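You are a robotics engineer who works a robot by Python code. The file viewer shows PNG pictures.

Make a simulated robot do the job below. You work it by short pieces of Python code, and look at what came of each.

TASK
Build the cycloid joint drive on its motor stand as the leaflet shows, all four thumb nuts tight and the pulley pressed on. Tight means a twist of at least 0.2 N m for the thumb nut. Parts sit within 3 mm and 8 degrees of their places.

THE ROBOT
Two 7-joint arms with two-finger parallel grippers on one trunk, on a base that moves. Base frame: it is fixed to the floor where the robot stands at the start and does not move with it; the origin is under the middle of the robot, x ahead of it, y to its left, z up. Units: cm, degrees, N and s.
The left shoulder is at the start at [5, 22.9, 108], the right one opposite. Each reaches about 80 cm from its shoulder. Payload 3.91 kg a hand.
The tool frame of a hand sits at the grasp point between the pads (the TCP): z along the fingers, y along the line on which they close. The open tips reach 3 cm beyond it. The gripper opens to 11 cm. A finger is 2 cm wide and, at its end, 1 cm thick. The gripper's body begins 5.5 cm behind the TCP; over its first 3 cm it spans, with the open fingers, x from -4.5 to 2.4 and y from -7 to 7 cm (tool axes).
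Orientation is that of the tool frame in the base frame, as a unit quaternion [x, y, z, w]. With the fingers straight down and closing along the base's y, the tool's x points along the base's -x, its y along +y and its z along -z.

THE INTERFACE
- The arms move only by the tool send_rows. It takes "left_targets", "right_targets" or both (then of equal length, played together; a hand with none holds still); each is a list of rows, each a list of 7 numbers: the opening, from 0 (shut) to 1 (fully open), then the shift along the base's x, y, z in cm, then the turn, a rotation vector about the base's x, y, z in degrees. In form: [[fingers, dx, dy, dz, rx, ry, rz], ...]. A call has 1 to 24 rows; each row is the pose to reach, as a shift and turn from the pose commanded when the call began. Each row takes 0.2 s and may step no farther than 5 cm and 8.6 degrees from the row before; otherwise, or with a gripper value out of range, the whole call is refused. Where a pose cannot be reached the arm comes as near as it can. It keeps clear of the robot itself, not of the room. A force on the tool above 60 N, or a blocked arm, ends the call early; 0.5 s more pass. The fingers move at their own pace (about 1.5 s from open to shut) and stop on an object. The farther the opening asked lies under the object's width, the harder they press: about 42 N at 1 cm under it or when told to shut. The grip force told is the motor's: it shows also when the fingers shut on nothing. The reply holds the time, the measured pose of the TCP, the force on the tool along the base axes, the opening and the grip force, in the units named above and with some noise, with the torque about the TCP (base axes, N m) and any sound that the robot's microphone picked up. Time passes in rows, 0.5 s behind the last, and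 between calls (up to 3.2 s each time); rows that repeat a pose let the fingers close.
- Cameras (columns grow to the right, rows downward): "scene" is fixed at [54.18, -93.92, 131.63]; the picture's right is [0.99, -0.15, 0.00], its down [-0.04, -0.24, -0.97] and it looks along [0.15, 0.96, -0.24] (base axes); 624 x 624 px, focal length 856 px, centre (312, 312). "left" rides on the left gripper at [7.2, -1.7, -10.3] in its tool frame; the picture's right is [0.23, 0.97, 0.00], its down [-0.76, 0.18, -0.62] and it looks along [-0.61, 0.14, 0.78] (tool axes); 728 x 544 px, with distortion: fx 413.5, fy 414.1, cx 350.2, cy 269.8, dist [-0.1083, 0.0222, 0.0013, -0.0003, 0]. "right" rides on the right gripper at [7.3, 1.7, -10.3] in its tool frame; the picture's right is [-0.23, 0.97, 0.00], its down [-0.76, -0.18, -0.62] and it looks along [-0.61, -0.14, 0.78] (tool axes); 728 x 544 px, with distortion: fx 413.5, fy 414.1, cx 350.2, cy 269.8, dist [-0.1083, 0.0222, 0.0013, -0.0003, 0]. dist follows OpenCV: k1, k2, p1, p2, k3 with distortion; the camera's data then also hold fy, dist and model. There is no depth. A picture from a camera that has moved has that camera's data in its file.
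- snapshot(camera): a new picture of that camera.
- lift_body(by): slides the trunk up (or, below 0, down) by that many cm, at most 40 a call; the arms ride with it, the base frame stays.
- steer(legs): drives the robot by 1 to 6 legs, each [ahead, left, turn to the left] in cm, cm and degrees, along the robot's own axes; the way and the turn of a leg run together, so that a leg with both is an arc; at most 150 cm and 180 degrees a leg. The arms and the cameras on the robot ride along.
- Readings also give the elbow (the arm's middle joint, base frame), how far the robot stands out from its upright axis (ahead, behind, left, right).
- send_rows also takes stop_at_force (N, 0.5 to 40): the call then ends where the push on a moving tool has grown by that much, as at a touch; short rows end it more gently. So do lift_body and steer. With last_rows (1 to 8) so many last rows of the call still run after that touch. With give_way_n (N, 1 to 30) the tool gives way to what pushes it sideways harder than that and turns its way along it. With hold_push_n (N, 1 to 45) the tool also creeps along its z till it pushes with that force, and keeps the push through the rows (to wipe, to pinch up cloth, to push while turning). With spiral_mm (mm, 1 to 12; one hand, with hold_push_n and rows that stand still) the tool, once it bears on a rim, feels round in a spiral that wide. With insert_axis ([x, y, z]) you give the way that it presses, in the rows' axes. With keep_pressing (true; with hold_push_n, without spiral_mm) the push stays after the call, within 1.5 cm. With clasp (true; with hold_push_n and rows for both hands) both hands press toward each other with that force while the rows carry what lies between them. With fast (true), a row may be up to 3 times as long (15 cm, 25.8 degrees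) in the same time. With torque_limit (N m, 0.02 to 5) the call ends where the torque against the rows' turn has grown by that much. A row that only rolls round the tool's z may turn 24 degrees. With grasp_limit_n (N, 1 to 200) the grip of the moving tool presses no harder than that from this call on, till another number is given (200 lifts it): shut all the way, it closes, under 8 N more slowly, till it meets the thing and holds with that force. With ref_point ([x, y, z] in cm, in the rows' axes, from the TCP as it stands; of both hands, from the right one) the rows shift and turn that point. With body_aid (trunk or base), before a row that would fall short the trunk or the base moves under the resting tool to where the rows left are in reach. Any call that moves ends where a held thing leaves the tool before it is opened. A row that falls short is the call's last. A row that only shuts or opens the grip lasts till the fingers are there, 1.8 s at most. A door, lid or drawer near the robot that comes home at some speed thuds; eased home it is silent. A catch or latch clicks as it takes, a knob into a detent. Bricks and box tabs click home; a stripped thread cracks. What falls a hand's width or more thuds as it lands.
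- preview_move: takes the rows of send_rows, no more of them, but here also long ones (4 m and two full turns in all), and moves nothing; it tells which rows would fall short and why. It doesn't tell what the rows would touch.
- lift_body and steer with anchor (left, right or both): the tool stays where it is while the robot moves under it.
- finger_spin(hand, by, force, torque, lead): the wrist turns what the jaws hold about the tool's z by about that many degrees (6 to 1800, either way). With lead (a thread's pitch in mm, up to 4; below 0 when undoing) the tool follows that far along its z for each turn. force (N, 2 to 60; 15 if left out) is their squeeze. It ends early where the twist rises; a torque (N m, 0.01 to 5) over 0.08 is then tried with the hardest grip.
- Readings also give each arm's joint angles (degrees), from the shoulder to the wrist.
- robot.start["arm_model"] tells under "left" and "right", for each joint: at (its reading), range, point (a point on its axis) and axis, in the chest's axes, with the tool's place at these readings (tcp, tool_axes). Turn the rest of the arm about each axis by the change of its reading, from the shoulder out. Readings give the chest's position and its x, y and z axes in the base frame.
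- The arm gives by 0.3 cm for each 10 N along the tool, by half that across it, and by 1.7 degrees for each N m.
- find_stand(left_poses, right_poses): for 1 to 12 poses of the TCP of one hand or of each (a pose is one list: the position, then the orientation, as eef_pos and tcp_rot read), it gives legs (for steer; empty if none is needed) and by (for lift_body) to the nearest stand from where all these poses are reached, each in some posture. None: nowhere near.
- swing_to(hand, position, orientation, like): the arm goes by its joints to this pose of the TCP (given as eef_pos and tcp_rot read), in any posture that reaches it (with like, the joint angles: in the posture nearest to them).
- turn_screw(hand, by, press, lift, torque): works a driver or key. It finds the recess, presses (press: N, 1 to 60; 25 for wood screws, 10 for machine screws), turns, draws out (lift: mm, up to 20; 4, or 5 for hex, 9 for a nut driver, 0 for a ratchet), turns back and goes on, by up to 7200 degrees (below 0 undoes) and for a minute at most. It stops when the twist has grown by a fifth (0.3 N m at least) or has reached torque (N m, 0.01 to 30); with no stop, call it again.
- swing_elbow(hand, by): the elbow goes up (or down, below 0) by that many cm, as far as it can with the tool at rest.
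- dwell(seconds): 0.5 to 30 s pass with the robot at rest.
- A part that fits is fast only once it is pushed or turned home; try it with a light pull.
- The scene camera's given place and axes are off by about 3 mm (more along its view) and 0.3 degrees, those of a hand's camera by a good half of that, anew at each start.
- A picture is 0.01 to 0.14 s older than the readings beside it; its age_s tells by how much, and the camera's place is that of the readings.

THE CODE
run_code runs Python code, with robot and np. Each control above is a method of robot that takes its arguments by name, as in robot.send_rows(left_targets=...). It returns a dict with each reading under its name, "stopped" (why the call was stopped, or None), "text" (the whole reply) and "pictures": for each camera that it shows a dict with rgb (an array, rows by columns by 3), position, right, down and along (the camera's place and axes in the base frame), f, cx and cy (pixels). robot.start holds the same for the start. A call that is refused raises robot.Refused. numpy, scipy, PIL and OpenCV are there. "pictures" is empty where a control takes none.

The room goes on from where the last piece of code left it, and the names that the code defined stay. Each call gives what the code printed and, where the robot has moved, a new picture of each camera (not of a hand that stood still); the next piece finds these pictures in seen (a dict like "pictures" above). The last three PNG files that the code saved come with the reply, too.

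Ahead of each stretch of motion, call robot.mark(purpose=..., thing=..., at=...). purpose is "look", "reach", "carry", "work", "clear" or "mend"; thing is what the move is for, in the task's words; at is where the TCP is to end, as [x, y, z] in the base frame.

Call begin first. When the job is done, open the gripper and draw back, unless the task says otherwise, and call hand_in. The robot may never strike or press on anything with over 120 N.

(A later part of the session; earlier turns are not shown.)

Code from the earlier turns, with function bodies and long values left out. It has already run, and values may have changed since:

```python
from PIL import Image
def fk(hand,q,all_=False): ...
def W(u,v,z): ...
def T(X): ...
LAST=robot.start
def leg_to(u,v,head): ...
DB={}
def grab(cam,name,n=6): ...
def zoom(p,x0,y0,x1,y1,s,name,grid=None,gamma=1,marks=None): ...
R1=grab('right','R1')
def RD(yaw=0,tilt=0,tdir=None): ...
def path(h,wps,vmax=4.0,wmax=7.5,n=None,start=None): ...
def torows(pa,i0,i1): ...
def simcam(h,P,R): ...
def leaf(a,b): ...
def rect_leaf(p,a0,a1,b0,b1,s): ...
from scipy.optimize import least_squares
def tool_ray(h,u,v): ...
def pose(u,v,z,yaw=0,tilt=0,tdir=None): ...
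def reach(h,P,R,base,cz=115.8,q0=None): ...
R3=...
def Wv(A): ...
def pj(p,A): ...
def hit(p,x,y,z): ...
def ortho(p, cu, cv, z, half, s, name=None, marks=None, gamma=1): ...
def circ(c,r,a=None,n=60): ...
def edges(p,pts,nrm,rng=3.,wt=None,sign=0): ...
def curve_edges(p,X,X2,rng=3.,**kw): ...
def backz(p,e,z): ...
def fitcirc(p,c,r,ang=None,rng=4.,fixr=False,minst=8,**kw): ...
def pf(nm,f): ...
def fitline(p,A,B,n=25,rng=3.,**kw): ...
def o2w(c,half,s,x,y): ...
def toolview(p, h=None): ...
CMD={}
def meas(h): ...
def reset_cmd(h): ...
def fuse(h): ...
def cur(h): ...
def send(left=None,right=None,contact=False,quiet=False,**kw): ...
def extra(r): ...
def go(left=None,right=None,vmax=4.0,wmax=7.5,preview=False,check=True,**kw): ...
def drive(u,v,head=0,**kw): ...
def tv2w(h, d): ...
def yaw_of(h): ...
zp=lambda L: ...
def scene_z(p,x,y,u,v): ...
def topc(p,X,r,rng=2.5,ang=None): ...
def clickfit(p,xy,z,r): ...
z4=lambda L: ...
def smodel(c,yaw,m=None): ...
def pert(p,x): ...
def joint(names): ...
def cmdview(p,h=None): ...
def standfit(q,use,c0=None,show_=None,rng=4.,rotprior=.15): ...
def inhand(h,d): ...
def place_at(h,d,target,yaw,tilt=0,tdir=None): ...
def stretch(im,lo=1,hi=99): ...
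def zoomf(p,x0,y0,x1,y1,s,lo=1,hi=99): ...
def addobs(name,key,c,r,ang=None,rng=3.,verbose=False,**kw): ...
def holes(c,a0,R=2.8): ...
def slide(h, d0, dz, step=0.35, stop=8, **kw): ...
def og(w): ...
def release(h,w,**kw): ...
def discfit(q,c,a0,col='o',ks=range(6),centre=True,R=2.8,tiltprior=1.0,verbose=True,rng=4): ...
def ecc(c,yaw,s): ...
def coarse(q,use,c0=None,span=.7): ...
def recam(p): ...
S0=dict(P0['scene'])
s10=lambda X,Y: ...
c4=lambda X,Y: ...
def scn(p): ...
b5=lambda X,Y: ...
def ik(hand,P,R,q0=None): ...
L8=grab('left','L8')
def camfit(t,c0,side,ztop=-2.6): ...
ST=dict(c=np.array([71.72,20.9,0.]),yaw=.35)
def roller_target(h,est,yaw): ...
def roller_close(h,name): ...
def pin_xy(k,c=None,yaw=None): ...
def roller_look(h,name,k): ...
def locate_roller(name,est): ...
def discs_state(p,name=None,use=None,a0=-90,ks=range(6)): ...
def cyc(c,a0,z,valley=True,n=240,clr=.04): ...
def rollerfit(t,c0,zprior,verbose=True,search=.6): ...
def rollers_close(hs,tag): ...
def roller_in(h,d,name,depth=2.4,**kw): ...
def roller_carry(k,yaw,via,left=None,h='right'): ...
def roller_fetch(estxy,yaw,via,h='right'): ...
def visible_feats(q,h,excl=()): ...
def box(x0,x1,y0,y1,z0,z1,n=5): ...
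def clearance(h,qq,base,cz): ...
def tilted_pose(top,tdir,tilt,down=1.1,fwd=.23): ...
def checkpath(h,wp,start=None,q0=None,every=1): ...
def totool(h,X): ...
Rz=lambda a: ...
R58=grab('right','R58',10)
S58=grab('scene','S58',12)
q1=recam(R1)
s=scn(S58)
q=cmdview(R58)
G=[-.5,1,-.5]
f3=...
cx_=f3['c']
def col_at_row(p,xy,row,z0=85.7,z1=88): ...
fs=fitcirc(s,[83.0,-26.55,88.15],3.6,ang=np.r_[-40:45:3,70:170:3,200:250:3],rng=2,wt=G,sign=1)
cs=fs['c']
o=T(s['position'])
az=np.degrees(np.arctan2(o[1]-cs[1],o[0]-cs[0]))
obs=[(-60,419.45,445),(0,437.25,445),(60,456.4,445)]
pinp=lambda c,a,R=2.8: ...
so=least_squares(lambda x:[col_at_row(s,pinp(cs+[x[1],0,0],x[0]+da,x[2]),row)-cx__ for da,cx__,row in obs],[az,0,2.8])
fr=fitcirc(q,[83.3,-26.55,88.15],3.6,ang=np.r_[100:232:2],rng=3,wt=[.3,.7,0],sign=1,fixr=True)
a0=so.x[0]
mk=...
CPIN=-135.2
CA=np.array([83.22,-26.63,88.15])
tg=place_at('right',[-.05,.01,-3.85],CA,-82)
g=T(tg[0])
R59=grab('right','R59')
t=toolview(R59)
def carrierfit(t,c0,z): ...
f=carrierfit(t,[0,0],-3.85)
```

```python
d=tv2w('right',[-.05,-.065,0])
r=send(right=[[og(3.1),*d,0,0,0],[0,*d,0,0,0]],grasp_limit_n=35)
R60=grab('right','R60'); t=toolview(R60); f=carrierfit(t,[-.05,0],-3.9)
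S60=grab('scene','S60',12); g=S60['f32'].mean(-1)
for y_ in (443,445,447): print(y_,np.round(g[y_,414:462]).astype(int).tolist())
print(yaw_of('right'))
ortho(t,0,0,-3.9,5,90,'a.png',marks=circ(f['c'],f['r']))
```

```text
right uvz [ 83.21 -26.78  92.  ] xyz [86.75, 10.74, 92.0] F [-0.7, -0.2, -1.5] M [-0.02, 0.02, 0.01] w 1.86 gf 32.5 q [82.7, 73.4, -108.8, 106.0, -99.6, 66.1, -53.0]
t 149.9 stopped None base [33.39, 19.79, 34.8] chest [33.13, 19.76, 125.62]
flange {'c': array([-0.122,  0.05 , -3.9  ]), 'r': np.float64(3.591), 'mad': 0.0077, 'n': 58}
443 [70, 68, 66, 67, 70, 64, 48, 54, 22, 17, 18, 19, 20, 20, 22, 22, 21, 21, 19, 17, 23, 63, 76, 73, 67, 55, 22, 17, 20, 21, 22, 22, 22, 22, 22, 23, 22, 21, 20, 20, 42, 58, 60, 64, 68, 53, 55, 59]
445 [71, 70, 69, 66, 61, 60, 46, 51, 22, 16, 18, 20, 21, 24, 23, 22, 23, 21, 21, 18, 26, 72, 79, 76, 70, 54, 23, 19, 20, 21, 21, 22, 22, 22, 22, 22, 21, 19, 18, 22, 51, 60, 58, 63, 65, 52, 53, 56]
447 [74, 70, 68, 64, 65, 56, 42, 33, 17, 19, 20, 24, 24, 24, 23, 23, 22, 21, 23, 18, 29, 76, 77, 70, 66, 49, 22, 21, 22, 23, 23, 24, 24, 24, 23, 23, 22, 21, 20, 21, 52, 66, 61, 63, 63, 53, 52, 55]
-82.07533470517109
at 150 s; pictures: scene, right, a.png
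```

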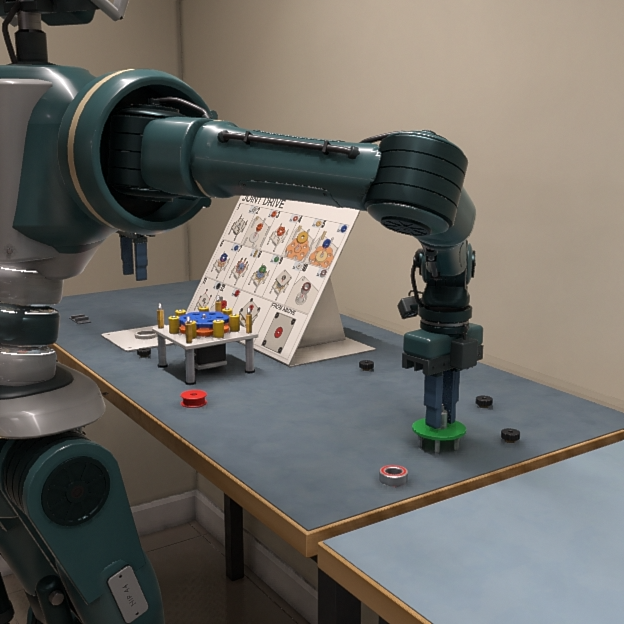

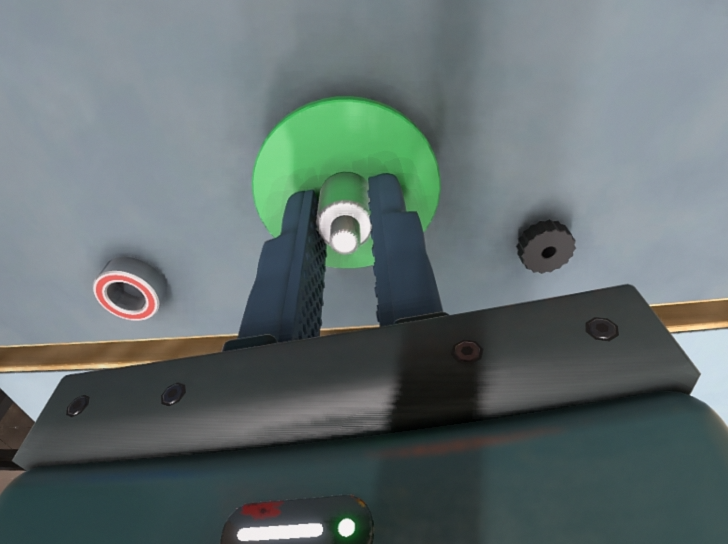

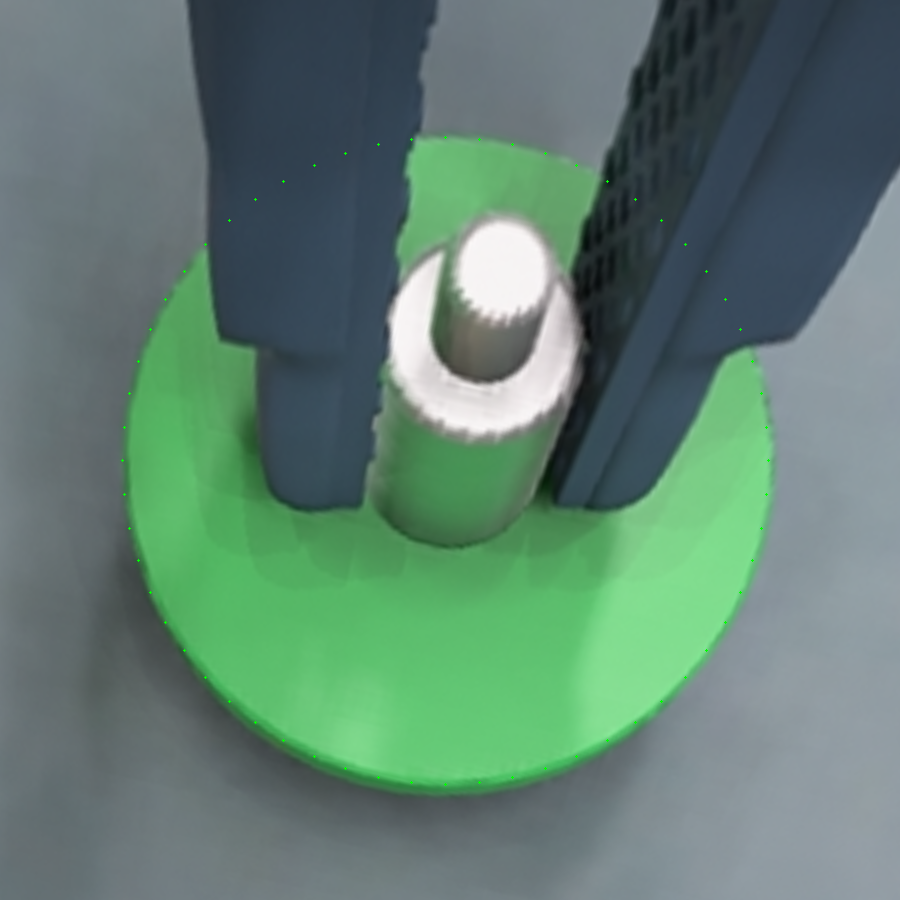

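```python
CF=np.array([-.11,.02,-6.37]); YC=-82.07+(-89.65-CPIN-60); print(YC)
tg=place_at('right',CF,[ST['c'][0],ST['c'][1],95.45],YC); g=T(tg[0]); p0=T(CMD['right'][0])
robot.mark(purpose='carry',thing='carrier',at=list(tg[0]-[0,0,2.6]))
r=go(right=[(W(p0[0]-.2,p0[1]+.5,96),RD(-83)),(W(77,-8,102.5),RD(-89)),(W(72,9,104),RD(-95)),(W(g[0],g[1]-1.3,103.7),RD(YC)),tg])
R61=grab('right','R61'); q=cmdview(R61); use=['p2','p3','p4','p5','s2','s1']
sf=standfit(q,use,coarse(q,use)); f=carrierfit(toolview(R61),CF,-3.92); print(inhand('right',CF),yaw_of('right'))
zoom(R61,100,0,580,340,2.5,'a.png',marks=pj(q,list(sf['M'].values())))
S61=grab('scene','S61',12); zoom(S61,175,285,240,340,14,'b.png',10)
```

```text
-96.52000000000001
right uvz [ 71.49  20.49 101.98] xyz [56.22, 48.69, 101.98] F [0.0, -0.3, 0.2] M [-0.01, 0.01, 0.02] w 1.85 gf 33.0 q [89.6, -2.9, -97.2, 91.5, -90.7, 82.8, 20.9]
t 153.3 stopped None base [33.39, 19.79, 34.8] chest [33.13, 19.71, 125.16]
stand [ 7.1836e+01  2.1079e+01 -4.5000e-02] yaw 0.24 tilt [ 0.01 -0.08] {'p2': [-0.1, -0.2], 'p3': [0.3, -0.0], 'p4': [0.0, 0.2], 'p5': [-0.2, 0.1], 's2': [0.0, -0.0]}
flange {'c': array([-0.01,  0.06, -3.92]), 'r': np.float64(3.667), 'mad': 0.0172, 'n': 45}
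[71.62770581 20.76700672 95.52386082] -96.39789682915736
at 153 s; pictures: scene, right, a.png, b.png
```

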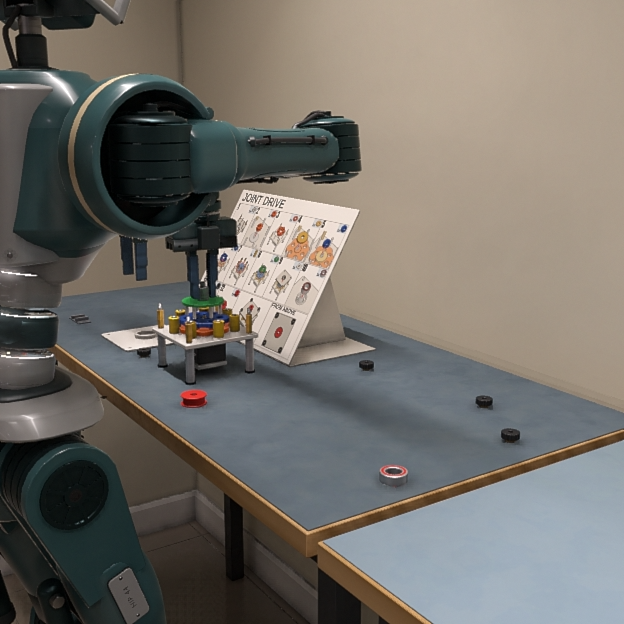

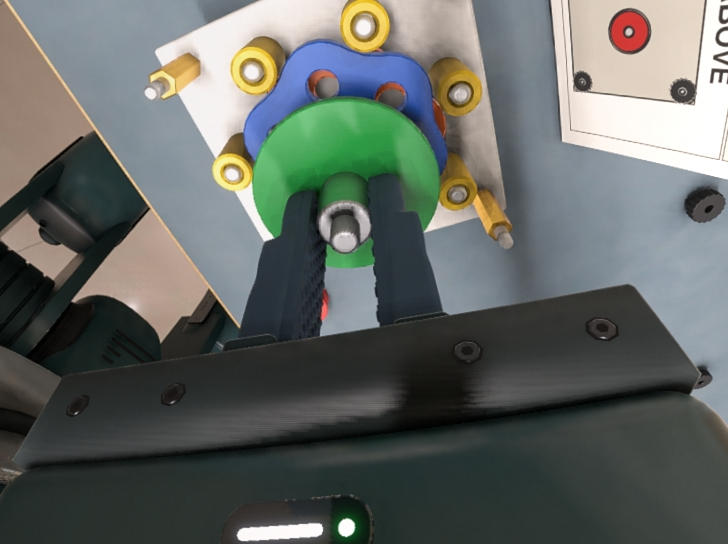

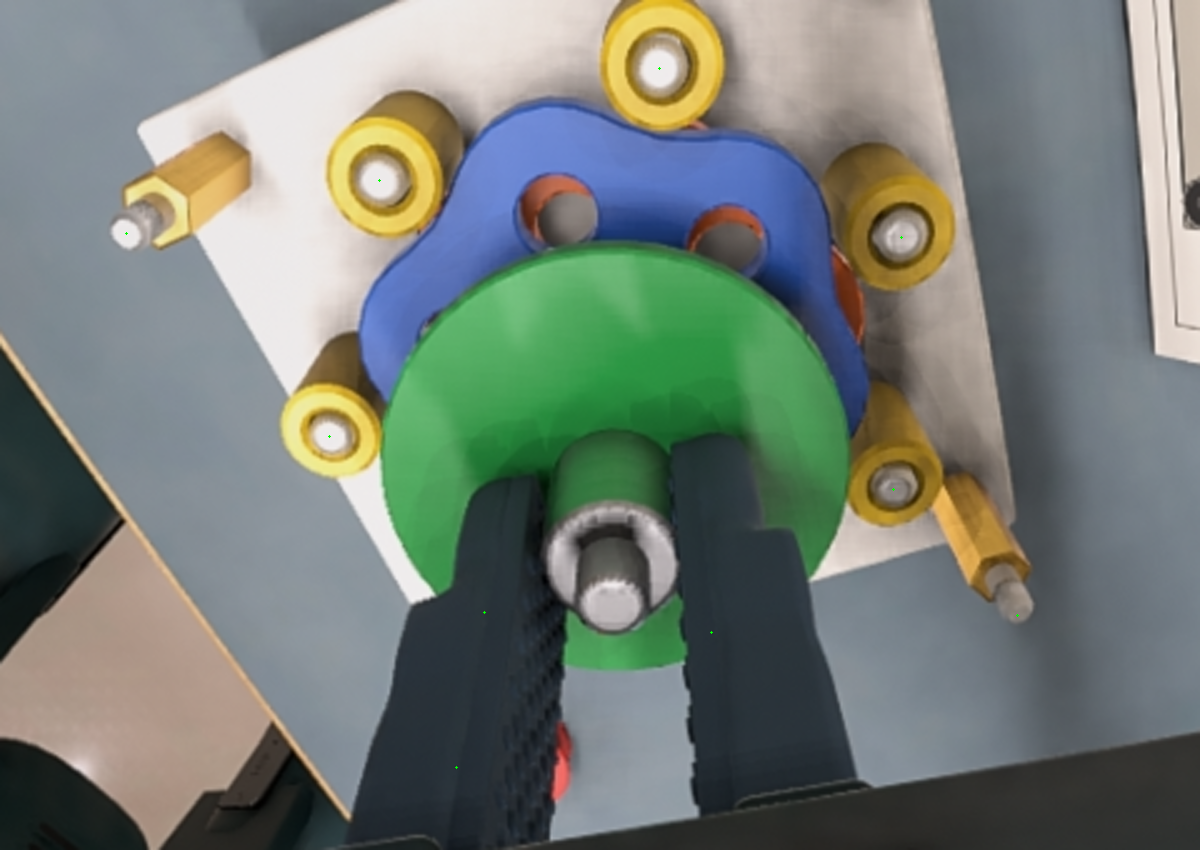

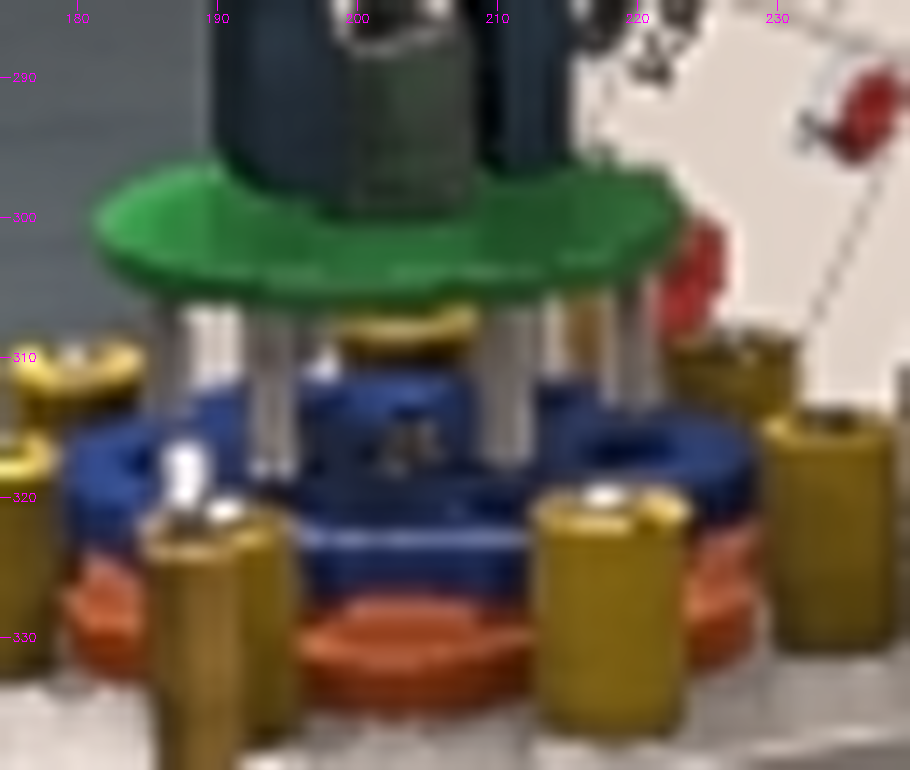

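```python
def carrierfit(t,c0,z):
    f=fitcirc(t,[c0[0],c0[1],z],3.6,ang=np.r_[-8:13:2,95:266:3],rng=3,wt=[-.5,1,-.5],sign=1); pf('flange',f); return f
for n in ('R60','R61'): f=carrierfit(toolview(DB[n]),CF,-3.95)
hw=inhand('right',CF); d=[sf['c'][0]-hw[0],sf['c'][1]-hw[1],-.35]
send(right=[[0,*(Wv(d)/2),0,0,0],[0,*Wv(d),0,0,0]],quiet=True)
R62=grab('right','R62'); q=cmdview(R62); use=['p2','p3','p4','p5','s2','p1']
sf=standfit(q,use,sf['c']); print(inhand('right',CF),yaw_of('right'),LAST['right_force'])
```

```text
flange {'c': array([-0.126,  0.012, -3.95 ]), 'r': np.float64(3.63), 'mad': 0.012, 'n': 65}
flange {'c': array([-0.131,  0.016, -3.95 ]), 'r': np.float64(3.622), 'mad': 0.0079, 'n': 65}
t 154.0 stopped None base [33.39, 19.79, 34.8] chest [33.13, 19.71, 125.16]
stand [ 7.1727e+01  2.1024e+01 -5.0000e-03] yaw 0.31 tilt [ 0.02 -0.05] {'p2': [-0.3, -0.1], 'p3': [0.2, -0.0], 'p4': [-0.1, 0.1], 'p5': [0.0, 0.1], 's2': [0.0, -0.0], 'p1': [0.1, 0.1]}
[71.82200318 21.08004111 95.12828082] -96.38099624376042 [0.6, -0.3, 0.0]
at 154 s; pictures: scene, right
```

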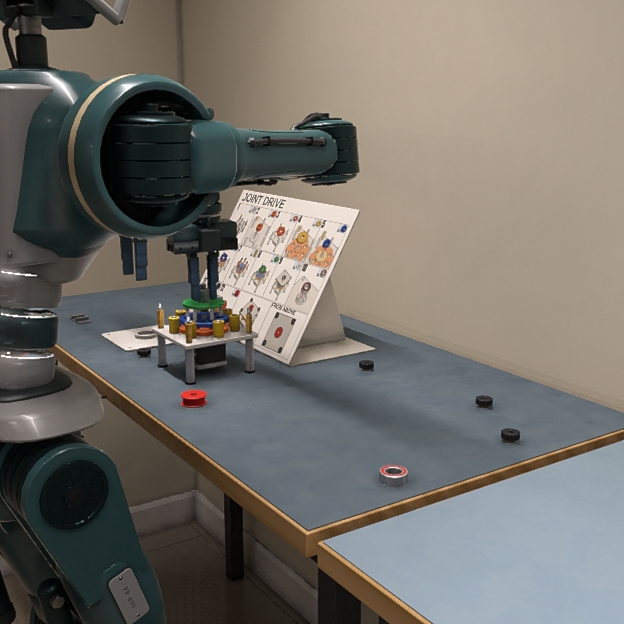

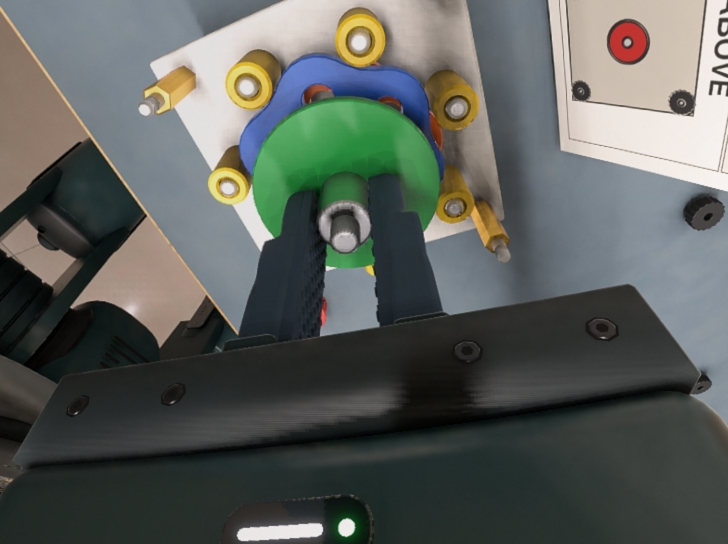

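```python
robot.mark(purpose='work',thing='carrier',at=list(CMD['right'][0]-[0,0,2.3]))
r=slide('right',[-.08,-.045,0],2.65,step=.25,stop=9)
R63=grab('right','R63'); q=cmdview(R63); use=['p2','p3','p4','p5','s2','p1']
sf=standfit(q,use,coarse(q,use)); f=carrierfit(toolview(R63),CF,-3.95); print(inhand('right',CF)-[0,0,sf['c'][2]],yaw_of('right'))
S63=grab('scene','S63',8); zoom(S63,175,285,240,340,14,'b.png',10)
```

```text
right uvz [ 71.72  21.08 100.1 ] xyz [56.18, 49.32, 100.1] F [0.6, 1.0, 0.7] M [-0.02, 0.01, -0.02] w 1.85 gf 33.2 q [87.8, -4.0, -98.8, 89.4, -92.2, 81.3, 20.2]
t 156.4 stopped stopped in row 10 (right hand): the force on the tool changed by as much as was asked; the commanded pose now lies on the row's line, as far along as the tool got base [33.39, 19.79, 34.8] chest [33.12, 19.69, 125.15]
stand [7.1771e+01 2.0978e+01 3.0000e-03] yaw 0.42 tilt [-0.04 -0.06] {'p2': [-0.1, -0.1], 'p3': [0.5, 0.2], 'p4': [-0.0, 0.0], 'p5': [0.1, -0.0], 's2': [-0.1, 0.0]}
flange {'c': array([-0.134,  0.014, -3.95 ]), 'r': np.float64(3.622), 'mad': 0.0058, 'n': 65}
[71.75508526 21.18878476 93.72719774] -96.25520416582368
at 156 s; pictures: scene, right, b.png
```

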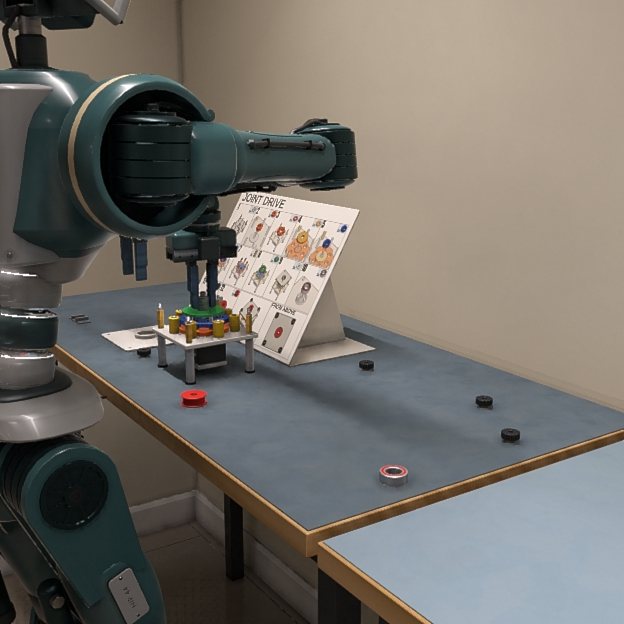

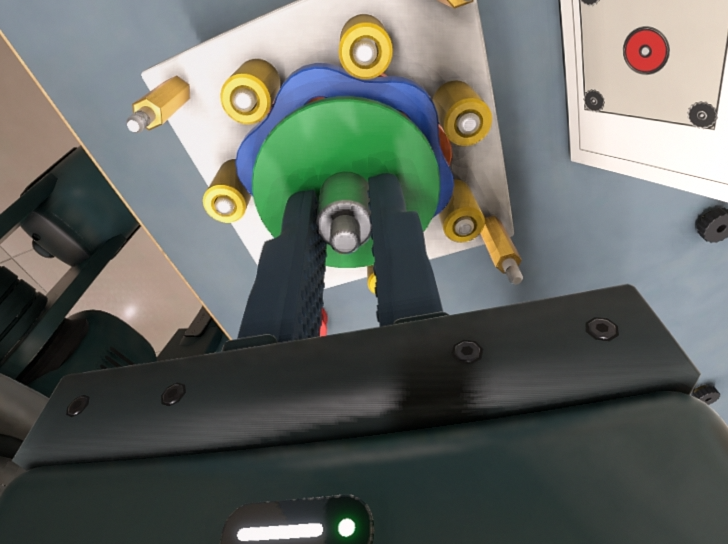

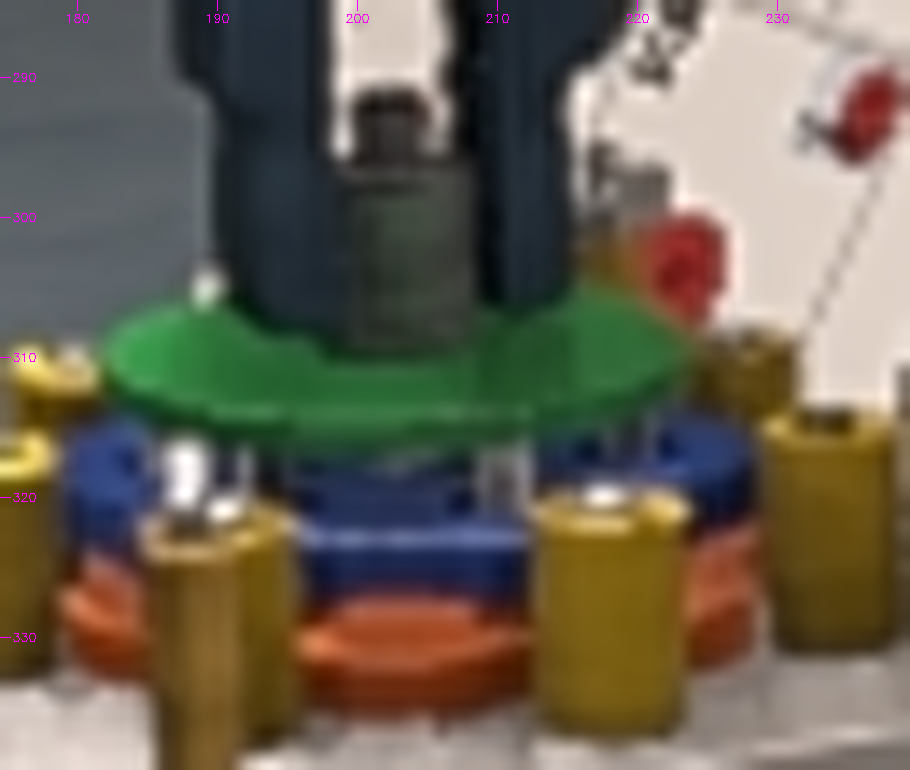

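```python
send(right=[[0,*W(.01,-.1,.02),0,0,0],[0,*W(.015,-.2,.02),0,0,0]],contact=True)
R64=grab('right','R64'); q=cmdview(R64); sf=standfit(q,use,sf['c']); CF=np.array([-.13,.015,-6.37]); print(inhand('right',CF)-[0,0,sf['c'][2]],yaw_of('right'))
```

```text
right uvz [ 71.82  20.72 100.16] xyz [56.42, 49.03, 100.16] F [0.9, 0.6, -0.5] M [0.02, 0.02, 0.0] w 1.85 gf 33.0 q [87.9, -3.6, -98.8, 89.9, -92.2, 81.3, 20.3]
t 157.2 stopped None base [33.39, 19.79, 34.8] chest [33.13, 19.71, 125.16]
stand [ 7.1719e+01  2.1018e+01 -4.0000e-02] yaw 0.4 tilt [-0.03 -0.05] {'p2': [-0.1, -0.2], 'p3': [0.5, 0.4], 'p4': [-0.1, 0.0], 'p5': [0.1, -0.0], 's2': [-0.1, -0.0]}
[71.76729417 21.00921047 93.7902641 ] -96.25520416582368
at 157 s; pictures: scene
```

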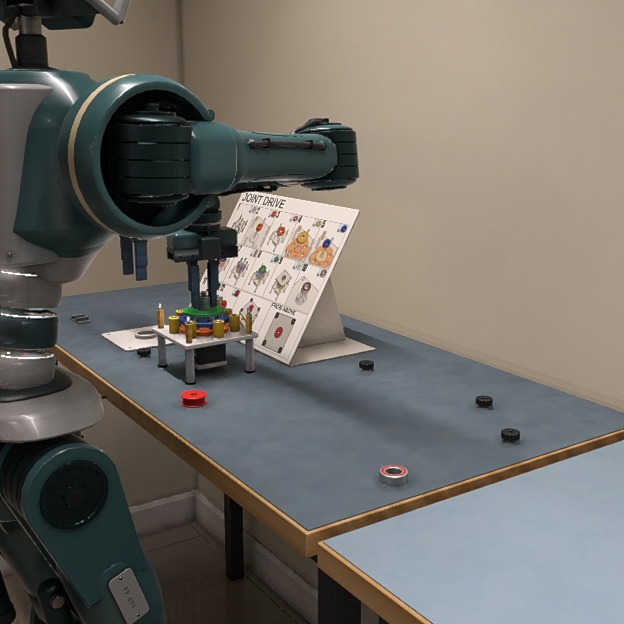

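```python
r=slide('right',[-.04,-.03,0],1.35,step=.17,stop=9)
R65=grab('right','R65'); q=cmdview(R65); sf=standfit(q,use,coarse(q,use)); f=carrierfit(toolview(R65),CF,-3.95); print(inhand('right',CF)-[0,0,sf['c'][2]],yaw_of('right'))
S65=grab('scene','S65',8); zoom(S65,175,285,240,340,14,'b.png',10)
```

```text
right uvz [71.74 20.94 99.31] xyz [56.25, 49.2, 99.31] F [-0.4, 0.3, 0.2] M [-0.01, 0.01, 0.0] w 1.85 gf 32.6 q [87.2, -3.8, -99.5, 89.6, -92.9, 80.7, 20.2]
t 159.8 stopped stopped in row 9 (right hand): the force on the tool changed by as much as was asked; the commanded pose now lies on the row's line, as far along as the tool got base [33.39, 19.79, 34.8] chest [33.12, 19.69, 125.15]
stand [ 7.1756e+01  2.1062e+01 -6.3000e-02] yaw 0.39 tilt [-0.04 -0.07] {'p2': [-0.1, -0.2], 'p3': [0.5, 0.2], 'p4': [-0.1, 0.0], 'p5': [0.1, 0.0], 's2': [-0.0, -0.0]}
flange {'c': array([-0.129,  0.009, -3.95 ]), 'r': np.float64(3.621), 'mad': 0.005, 'n': 65}
[71.76526295 21.07089268 93.00265881] -96.25520416582368
at 160 s; pictures: scene, right, b.png
```

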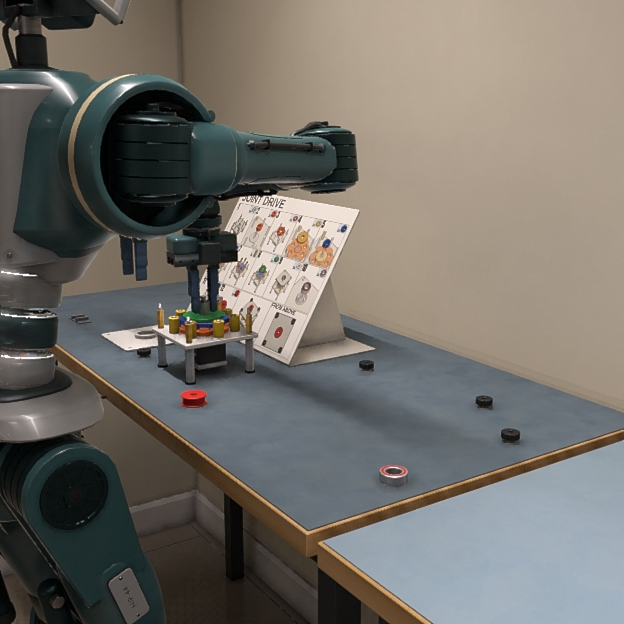

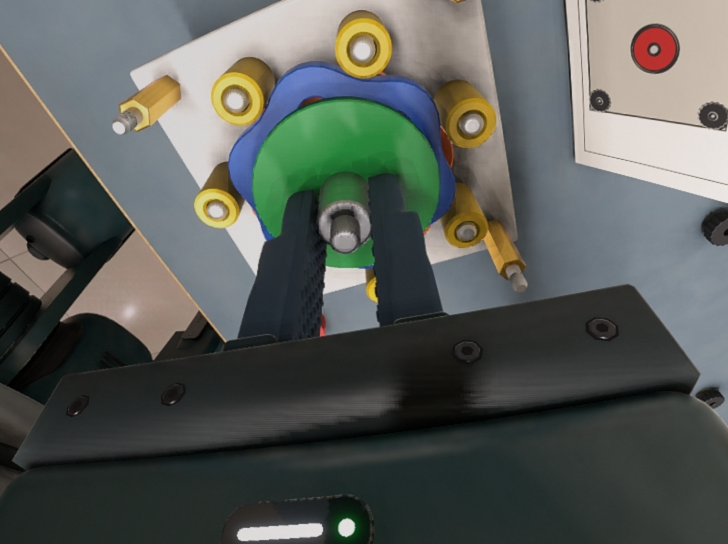

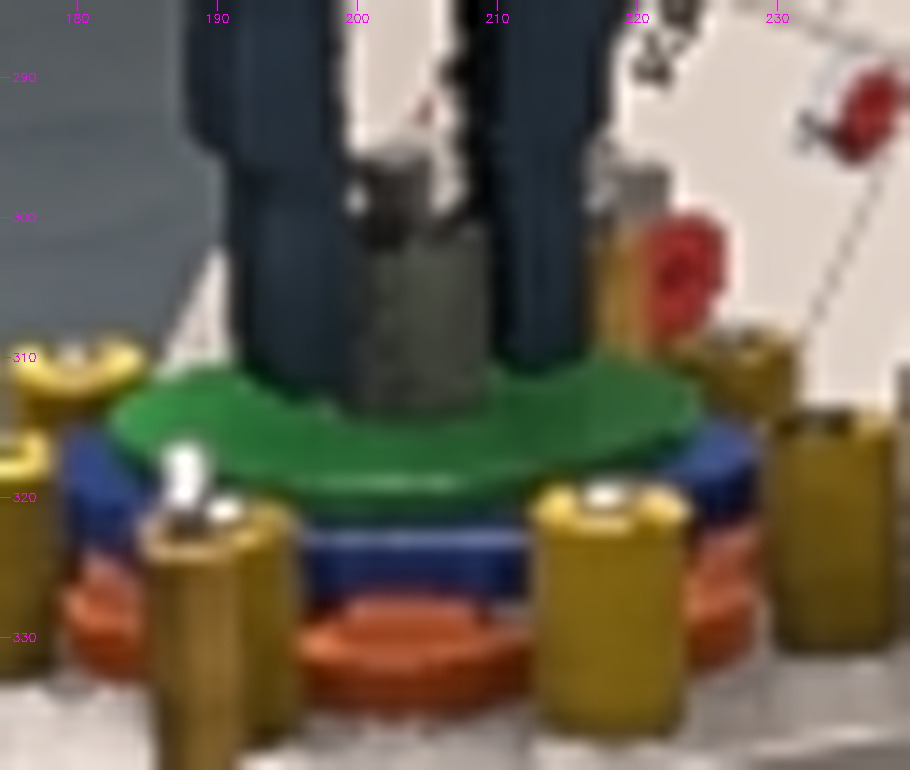

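```python
L13=grab('left','L13'); q=cmdview(L13); q8=recam(L8)
print(T(L13['position']),T(q['position']))
def holefit(q,c,r=.33,rng=4): return fitcirc(q,c,r,ang=np.arange(0,360,10),rng=rng,wt=[1/3]*3,sign=-1,minst=5)
for z in (85.9,86.1):
    for xy in ((212,175),(376,207),(427,34)):
        f=holefit(q,hit(q,*xy,z)); print(z,f['c'],f['r'],f['mad'])
cb=hit(q,308,112,86.5)
Image.fromarray(np.hstack([ortho(q,cb[0],cb[1],86.5,2.8,130),ortho(recam(DB['R41'] if False else DB['R19']),cb[0],cb[1],86.5,2.8,130)])).save('a.png')
qb=recam(R59); bb=hit(qb,125,292,86.9); print(cb,bb)
Image.fromarray(np.hstack([ortho(qb,bb[0],bb[1],86.9,2.8,130),ortho(qb,bb[0],bb[1],85.7,2.8,130)])).save('b.png')
zoom(S0,95,320,175,360,14,'c.png',10)
```

```text
[ 62.67896982  45.32294829 111.22      ] [ 62.70995694  45.42752526 111.35404603]
85.9 [76.599 39.204 85.9  ] 0.348 0.008
85.9 [76.508 50.568 85.9  ] 0.337 0.0065
85.9 [65.146 50.51  85.9  ] 0.345 0.0035
86.1 [76.49  39.253 86.1  ] 0.345 0.0079
86.1 [76.399 50.528 86.1  ] 0.334 0.0065
86.1 [65.127 50.47  86.1  ] 0.342 0.0035
[70.83863088 44.80129759 86.5       ] [ 71.24854092 -31.85445287  86.9       ]
at 160 s; pictures: a.png, b.png, c.png
```

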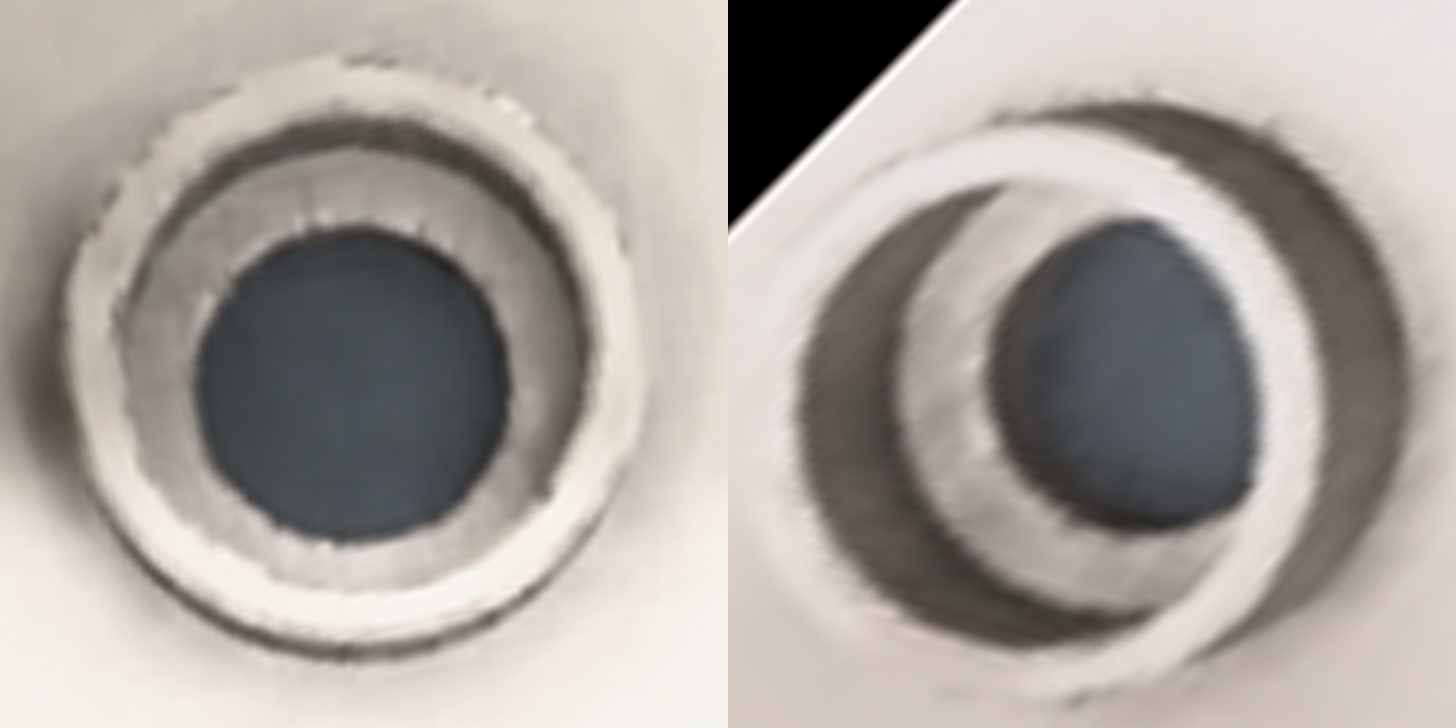

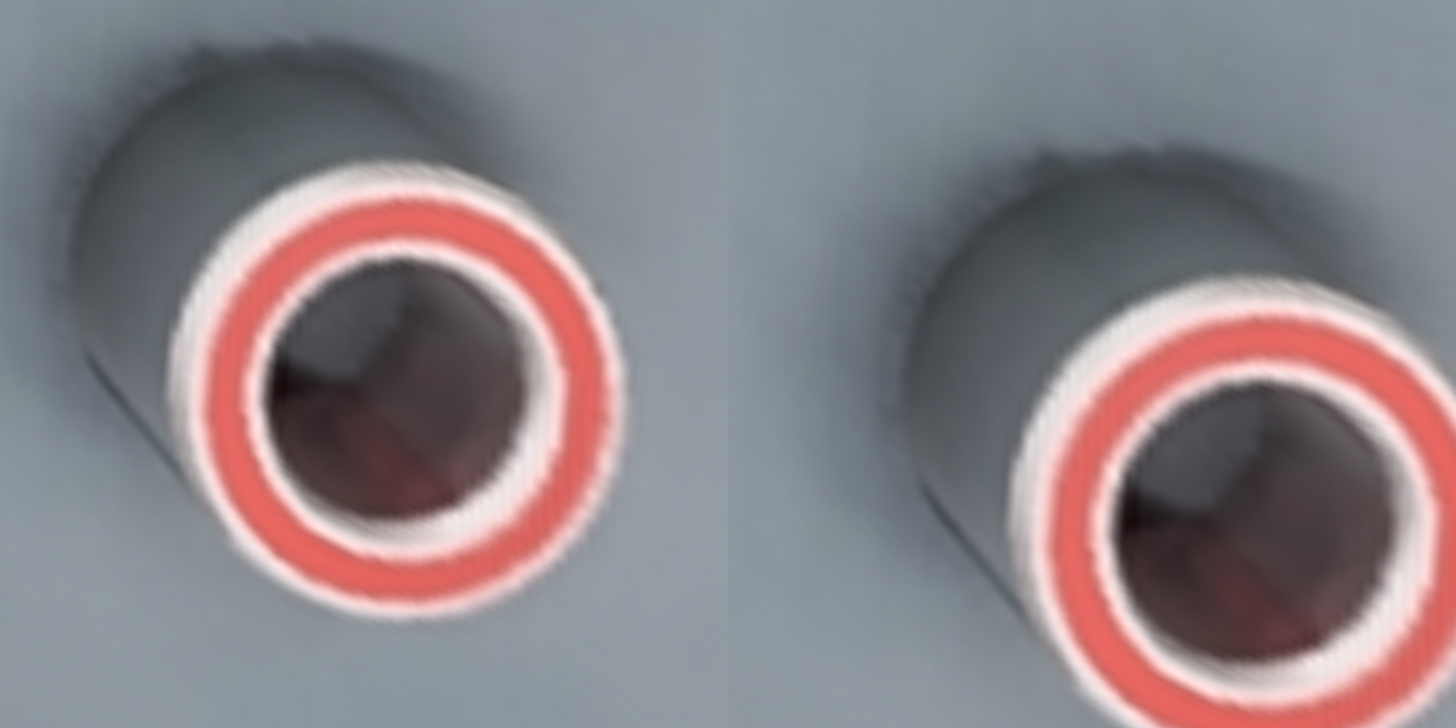

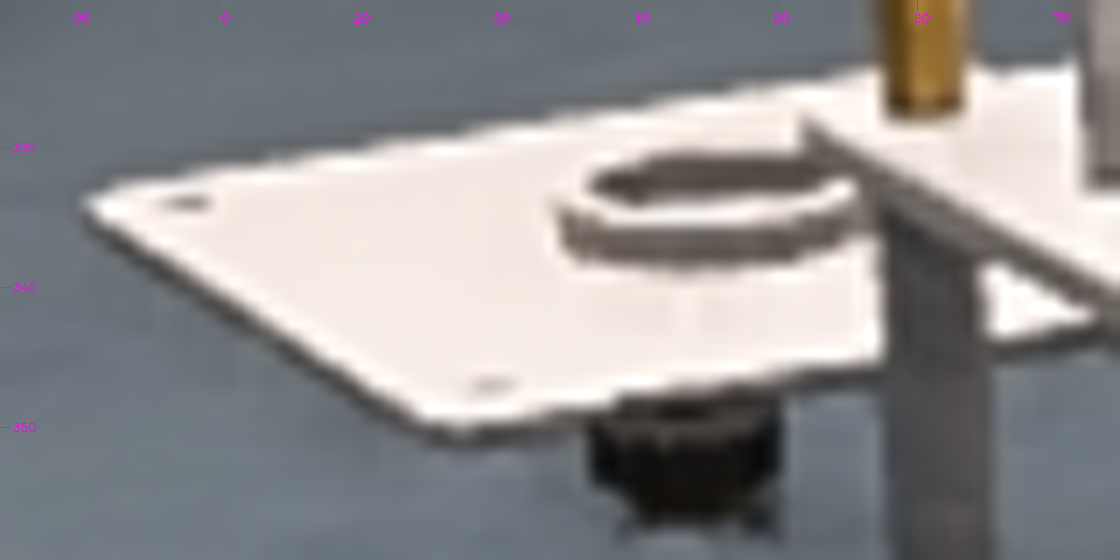

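```python
robot.mark(purpose='clear',thing='carrier',at=list(CMD['right'][0]+[0,0,4]))
release('right',3.0)
R66=grab('right','R66'); q=cmdview(R66); sf=standfit(q,['p2','p3','p4','p5','s2','p1'],sf['c']); zc=sf['c'][2]
for z in (95.2,95.4):
    f=fitcirc(q,[*sf['c'][:2],z+zc],3.6,ang=yaw_of('right')+np.r_[-12:18:2,95:266:3],rng=3,wt=[-.5,1,-.5],sign=1); print(z,(f['c']-sf['c']).round(3),f['r'])
for z in (98.4,98.6):
    f=fitcirc(q,[*sf['c'][:2],z+zc],.42,rng=4,wt=[1/3]*3,sign=1); print('top',z,(f['c']-sf['c']).round(3),f['r'],f['mad'])
zoom(R66,240,80,460,290,4,'a.png')
p0=T(CMD['right'][0]); tr=place_at('right',[-.05,.01,-2.75],[70.98,-32.12,86.9],-90); g=T(tr[0])
tl_=place_at('left',[.03,.04,-3.25],[70.78,44.82,86.55],0); gl=T(tl_[0])
robot.mark(purpose='reach',thing='bearing',at=list(tr[0]))
r=go(right=[(W(p0[0],p0[1],102.3),RD(-96),og(3.1)),(W(p0[0],p0[1]-3,103.3),RD(-96),og(3.4)),(W(73,-10,100),RD(-92),og(5)),(W(g[0]+.3,g[1]+1.5,94),RD(-90),og(5.2)),(W(g[0],g[1],91.5),RD(-90),og(5.2)),(tr[0],tr[1],og(5.2))],
     left=[(W(gl[0],gl[1]+.2,93),RD(0),og(5.9)),(tl_[0],tl_[1],og(5.9))])
L14=grab('left','L14'); R67=grab('right','R67')
```

```text
t 160.3 stopped None base [33.39, 19.79, 34.8] chest [33.13, 19.7, 125.16]
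stand [ 7.1759e+01  2.1067e+01 -6.4000e-02] yaw 0.4 tilt [-0.04 -0.07] {'p2': [-0.2, -0.2], 'p3': [0.5, 0.1], 'p4': [-0.2, 0.1], 'p5': [0.1, -0.0], 's2': [-0.0, -0.0]}
95.2 [-3.70e-02 -1.07e-01  9.52e+01] 3.682
95.4 [ 1.00e-03 -7.00e-03  9.54e+01] 3.631
top 98.4 [-7.50e-02 -1.62e-01  9.84e+01] 0.387 0.0093
top 98.6 [-2.60e-02 -3.20e-02  9.86e+01] 0.38 0.0091
left uvz [70.68 44.72 89.66] xyz [45.28, 70.32, 89.66] F [0.5, -0.5, -0.2] M [-0.01, 0.04, -0.02] w 5.77 gf 0.0 q [62.1, 69.5, -87.2, 107.2, 73.1, -71.0, 30.3]
right uvz [ 71.09 -32.2   89.49] xyz [78.04, 0.72, 89.49] F [-0.4, 0.8, 0.0] M [0.0, -0.03, 0.0] w 5.04 gf 0.1 q [78.5, 95.5, -115.2, 123.5, -111.4, 59.5, -46.2]
t 164.2 stopped None base [33.39, 19.79, 34.8] chest [33.07, 19.78, 125.04]
at 164 s; pictures: scene, right, left, a.png
```

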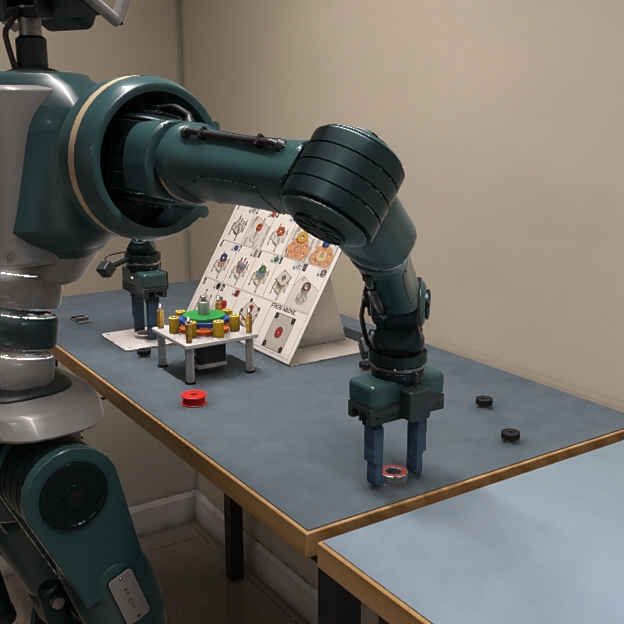

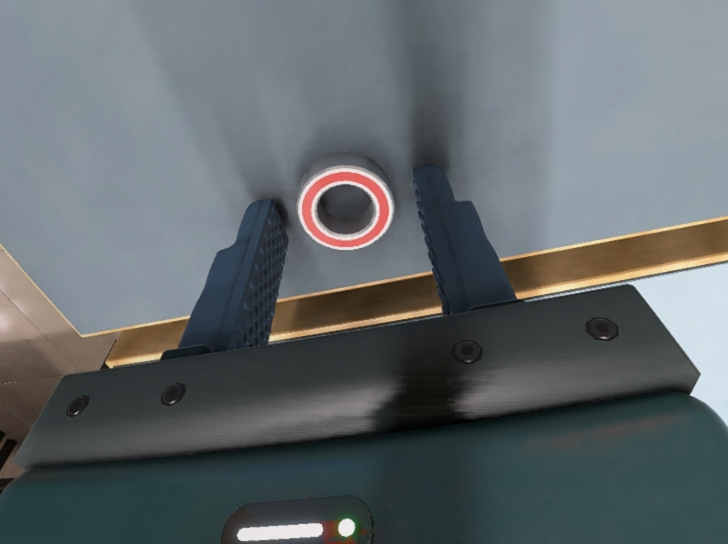

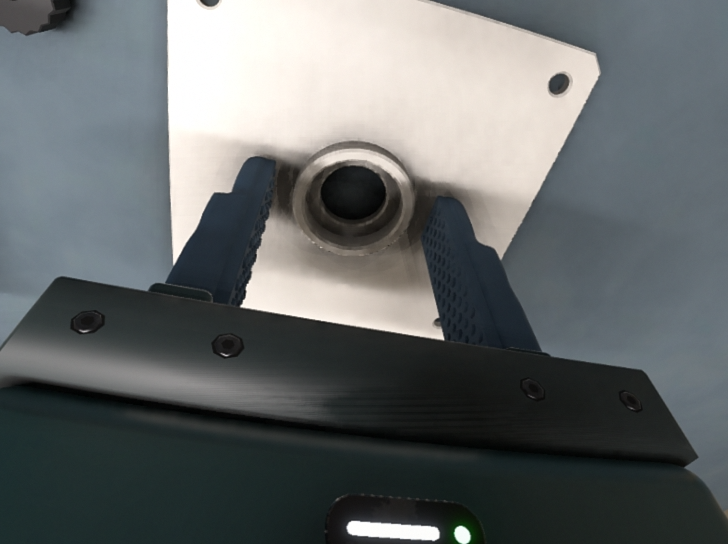

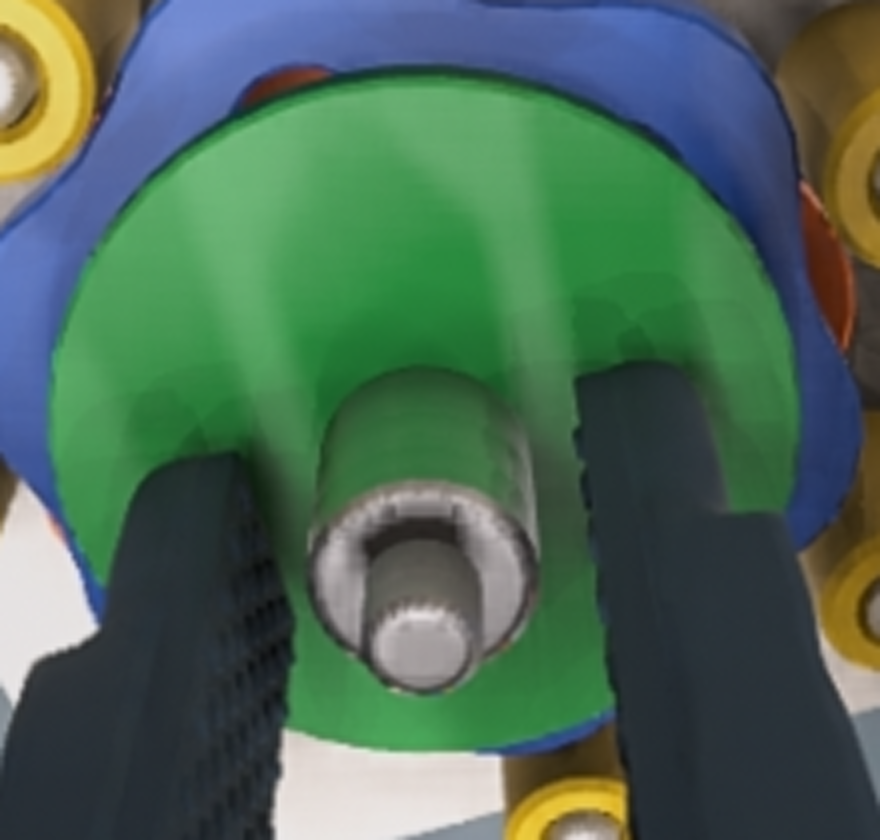

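```python
def bearingfit(t,c0,z,rng=5):
    Rw=[1,-.5,-.5]
    fo=fitcirc(t,[c0[0],c0[1],z],1.56,rng=rng,wt=Rw,sign=1); fi=fitcirc(t,fo['c'],1.24,rng=3,wt=Rw,sign=-1); pf('red out',fo); pf('red in',fi); return fo,fi
t=toolview(R67); fo,fi=bearingfit(t,[0,0],-2.62)
qb=recam(R59); bearingfit(qb,[70.97,-32.15],86.9); bearingfit(recam(R3),[71.0,-31.9],86.9); bearingfit(recam(R1),[70.9,-31.9],86.9,rng=2)
tl=toolview(L14)
for z in (-3.55,-3.7):
    f=holefit(tl,hit(tl,559,83,z)); print(z,'near hole',f['c'],f['r'],f['mad'])
    f=fitcirc(tl,hit(tl,353,190,z),1.2,ang=np.r_[90:270:5],rng=4,wt=[1/3]*3,sign=-1); print(z,'centre hole',f['c'],f['r'],f['mad'])
    fl=fitline(tl,hit(tl,168,20,z),hit(tl,171,240,z),rng=3); pf('right edge',fl)
    fl=fitline(tl,hit(tl,594,85,z),hit(tl,512,240,z),rng=3); pf('left edge',fl)
    fl=fitline(tl,hit(tl,440,6,z),hit(tl,585,51,z),rng=3); pf('near edge',fl)
Image.fromarray(np.hstack([ortho(tl,0,0,-3.6,7.5,55),ortho(t,0,0,-2.62,3.3,125)])).save('a.png')
```

```text
red out {'c': array([-0.124, -0.008, -2.62 ]), 'r': np.float64(1.558), 'mad': 0.0034, 'n': 72}
red in {'c': array([-0.121, -0.011, -2.62 ]), 'r': np.float64(1.235), 'mad': 0.0032, 'n': 72}
red out {'c': array([ 70.964, -32.183,  86.9  ]), 'r': np.float64(1.559), 'mad': 0.0035, 'n': 72}
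red in {'c': array([ 70.968, -32.177,  86.9  ]), 'r': np.float64(1.227), 'mad': 0.0034, 'n': 72}
red out {'c': array([ 71.055, -31.937,  86.9  ]), 'r': np.float64(1.549), 'mad': 0.0049, 'n': 72}
red in {'c': array([ 71.049, -31.935,  86.9  ]), 'r': np.float64(1.228), 'mad': 0.0032, 'n': 72}
red out {'c': array([ 71.092, -32.163,  86.9  ]), 'r': np.float64(1.574), 'mad': 0.0079, 'n': 72}
red in {'c': array([ 71.083, -32.16 ,  86.9  ]), 'r': np.float64(1.198), 'mad': 0.0082, 'n': 72}
-3.55 near hole [-5.647  5.648 -3.55 ] 0.342 0.0047
-3.55 centre hole [ 0.097 -0.139 -3.55 ] 1.457 0.0144
right edge {'A': array([-4.637, -6.785, -3.55 ]), 'B': array([ 3.64 , -6.756, -3.55 ]), 'ang': 0.2, 'mad': 0.003}
left edge {'A': array([-5.943,  6.84 , -3.55 ]), 'B': array([ 0.448,  6.875, -3.55 ]), 'ang': 0.31, 'mad': 0.0031}
near edge {'A': array([-6.829,  1.102, -3.55 ]), 'B': array([-6.85 ,  5.998, -3.55 ]), 'ang': 90.25, 'mad': 0.0022}
-3.7 near hole [-5.629  5.728 -3.7  ] 0.346 0.0047
-3.7 centre hole [ 0.164 -0.12  -3.7  ] 1.467 0.0139
right edge {'A': array([-4.609, -6.84 , -3.7  ]), 'B': array([ 3.757, -6.811, -3.7  ]), 'ang': 0.2, 'mad': 0.0031}
left edge {'A': array([-5.929,  6.933, -3.7  ]), 'B': array([ 0.532,  6.968, -3.7  ]), 'ang': 0.31, 'mad': 0.0032}
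near edge {'A': array([-6.824,  1.133, -3.7  ]), 'B': array([-6.846,  6.082, -3.7  ]), 'ang': 90.25, 'mad': 0.0022}
at 164 s; pictures: a.png
```

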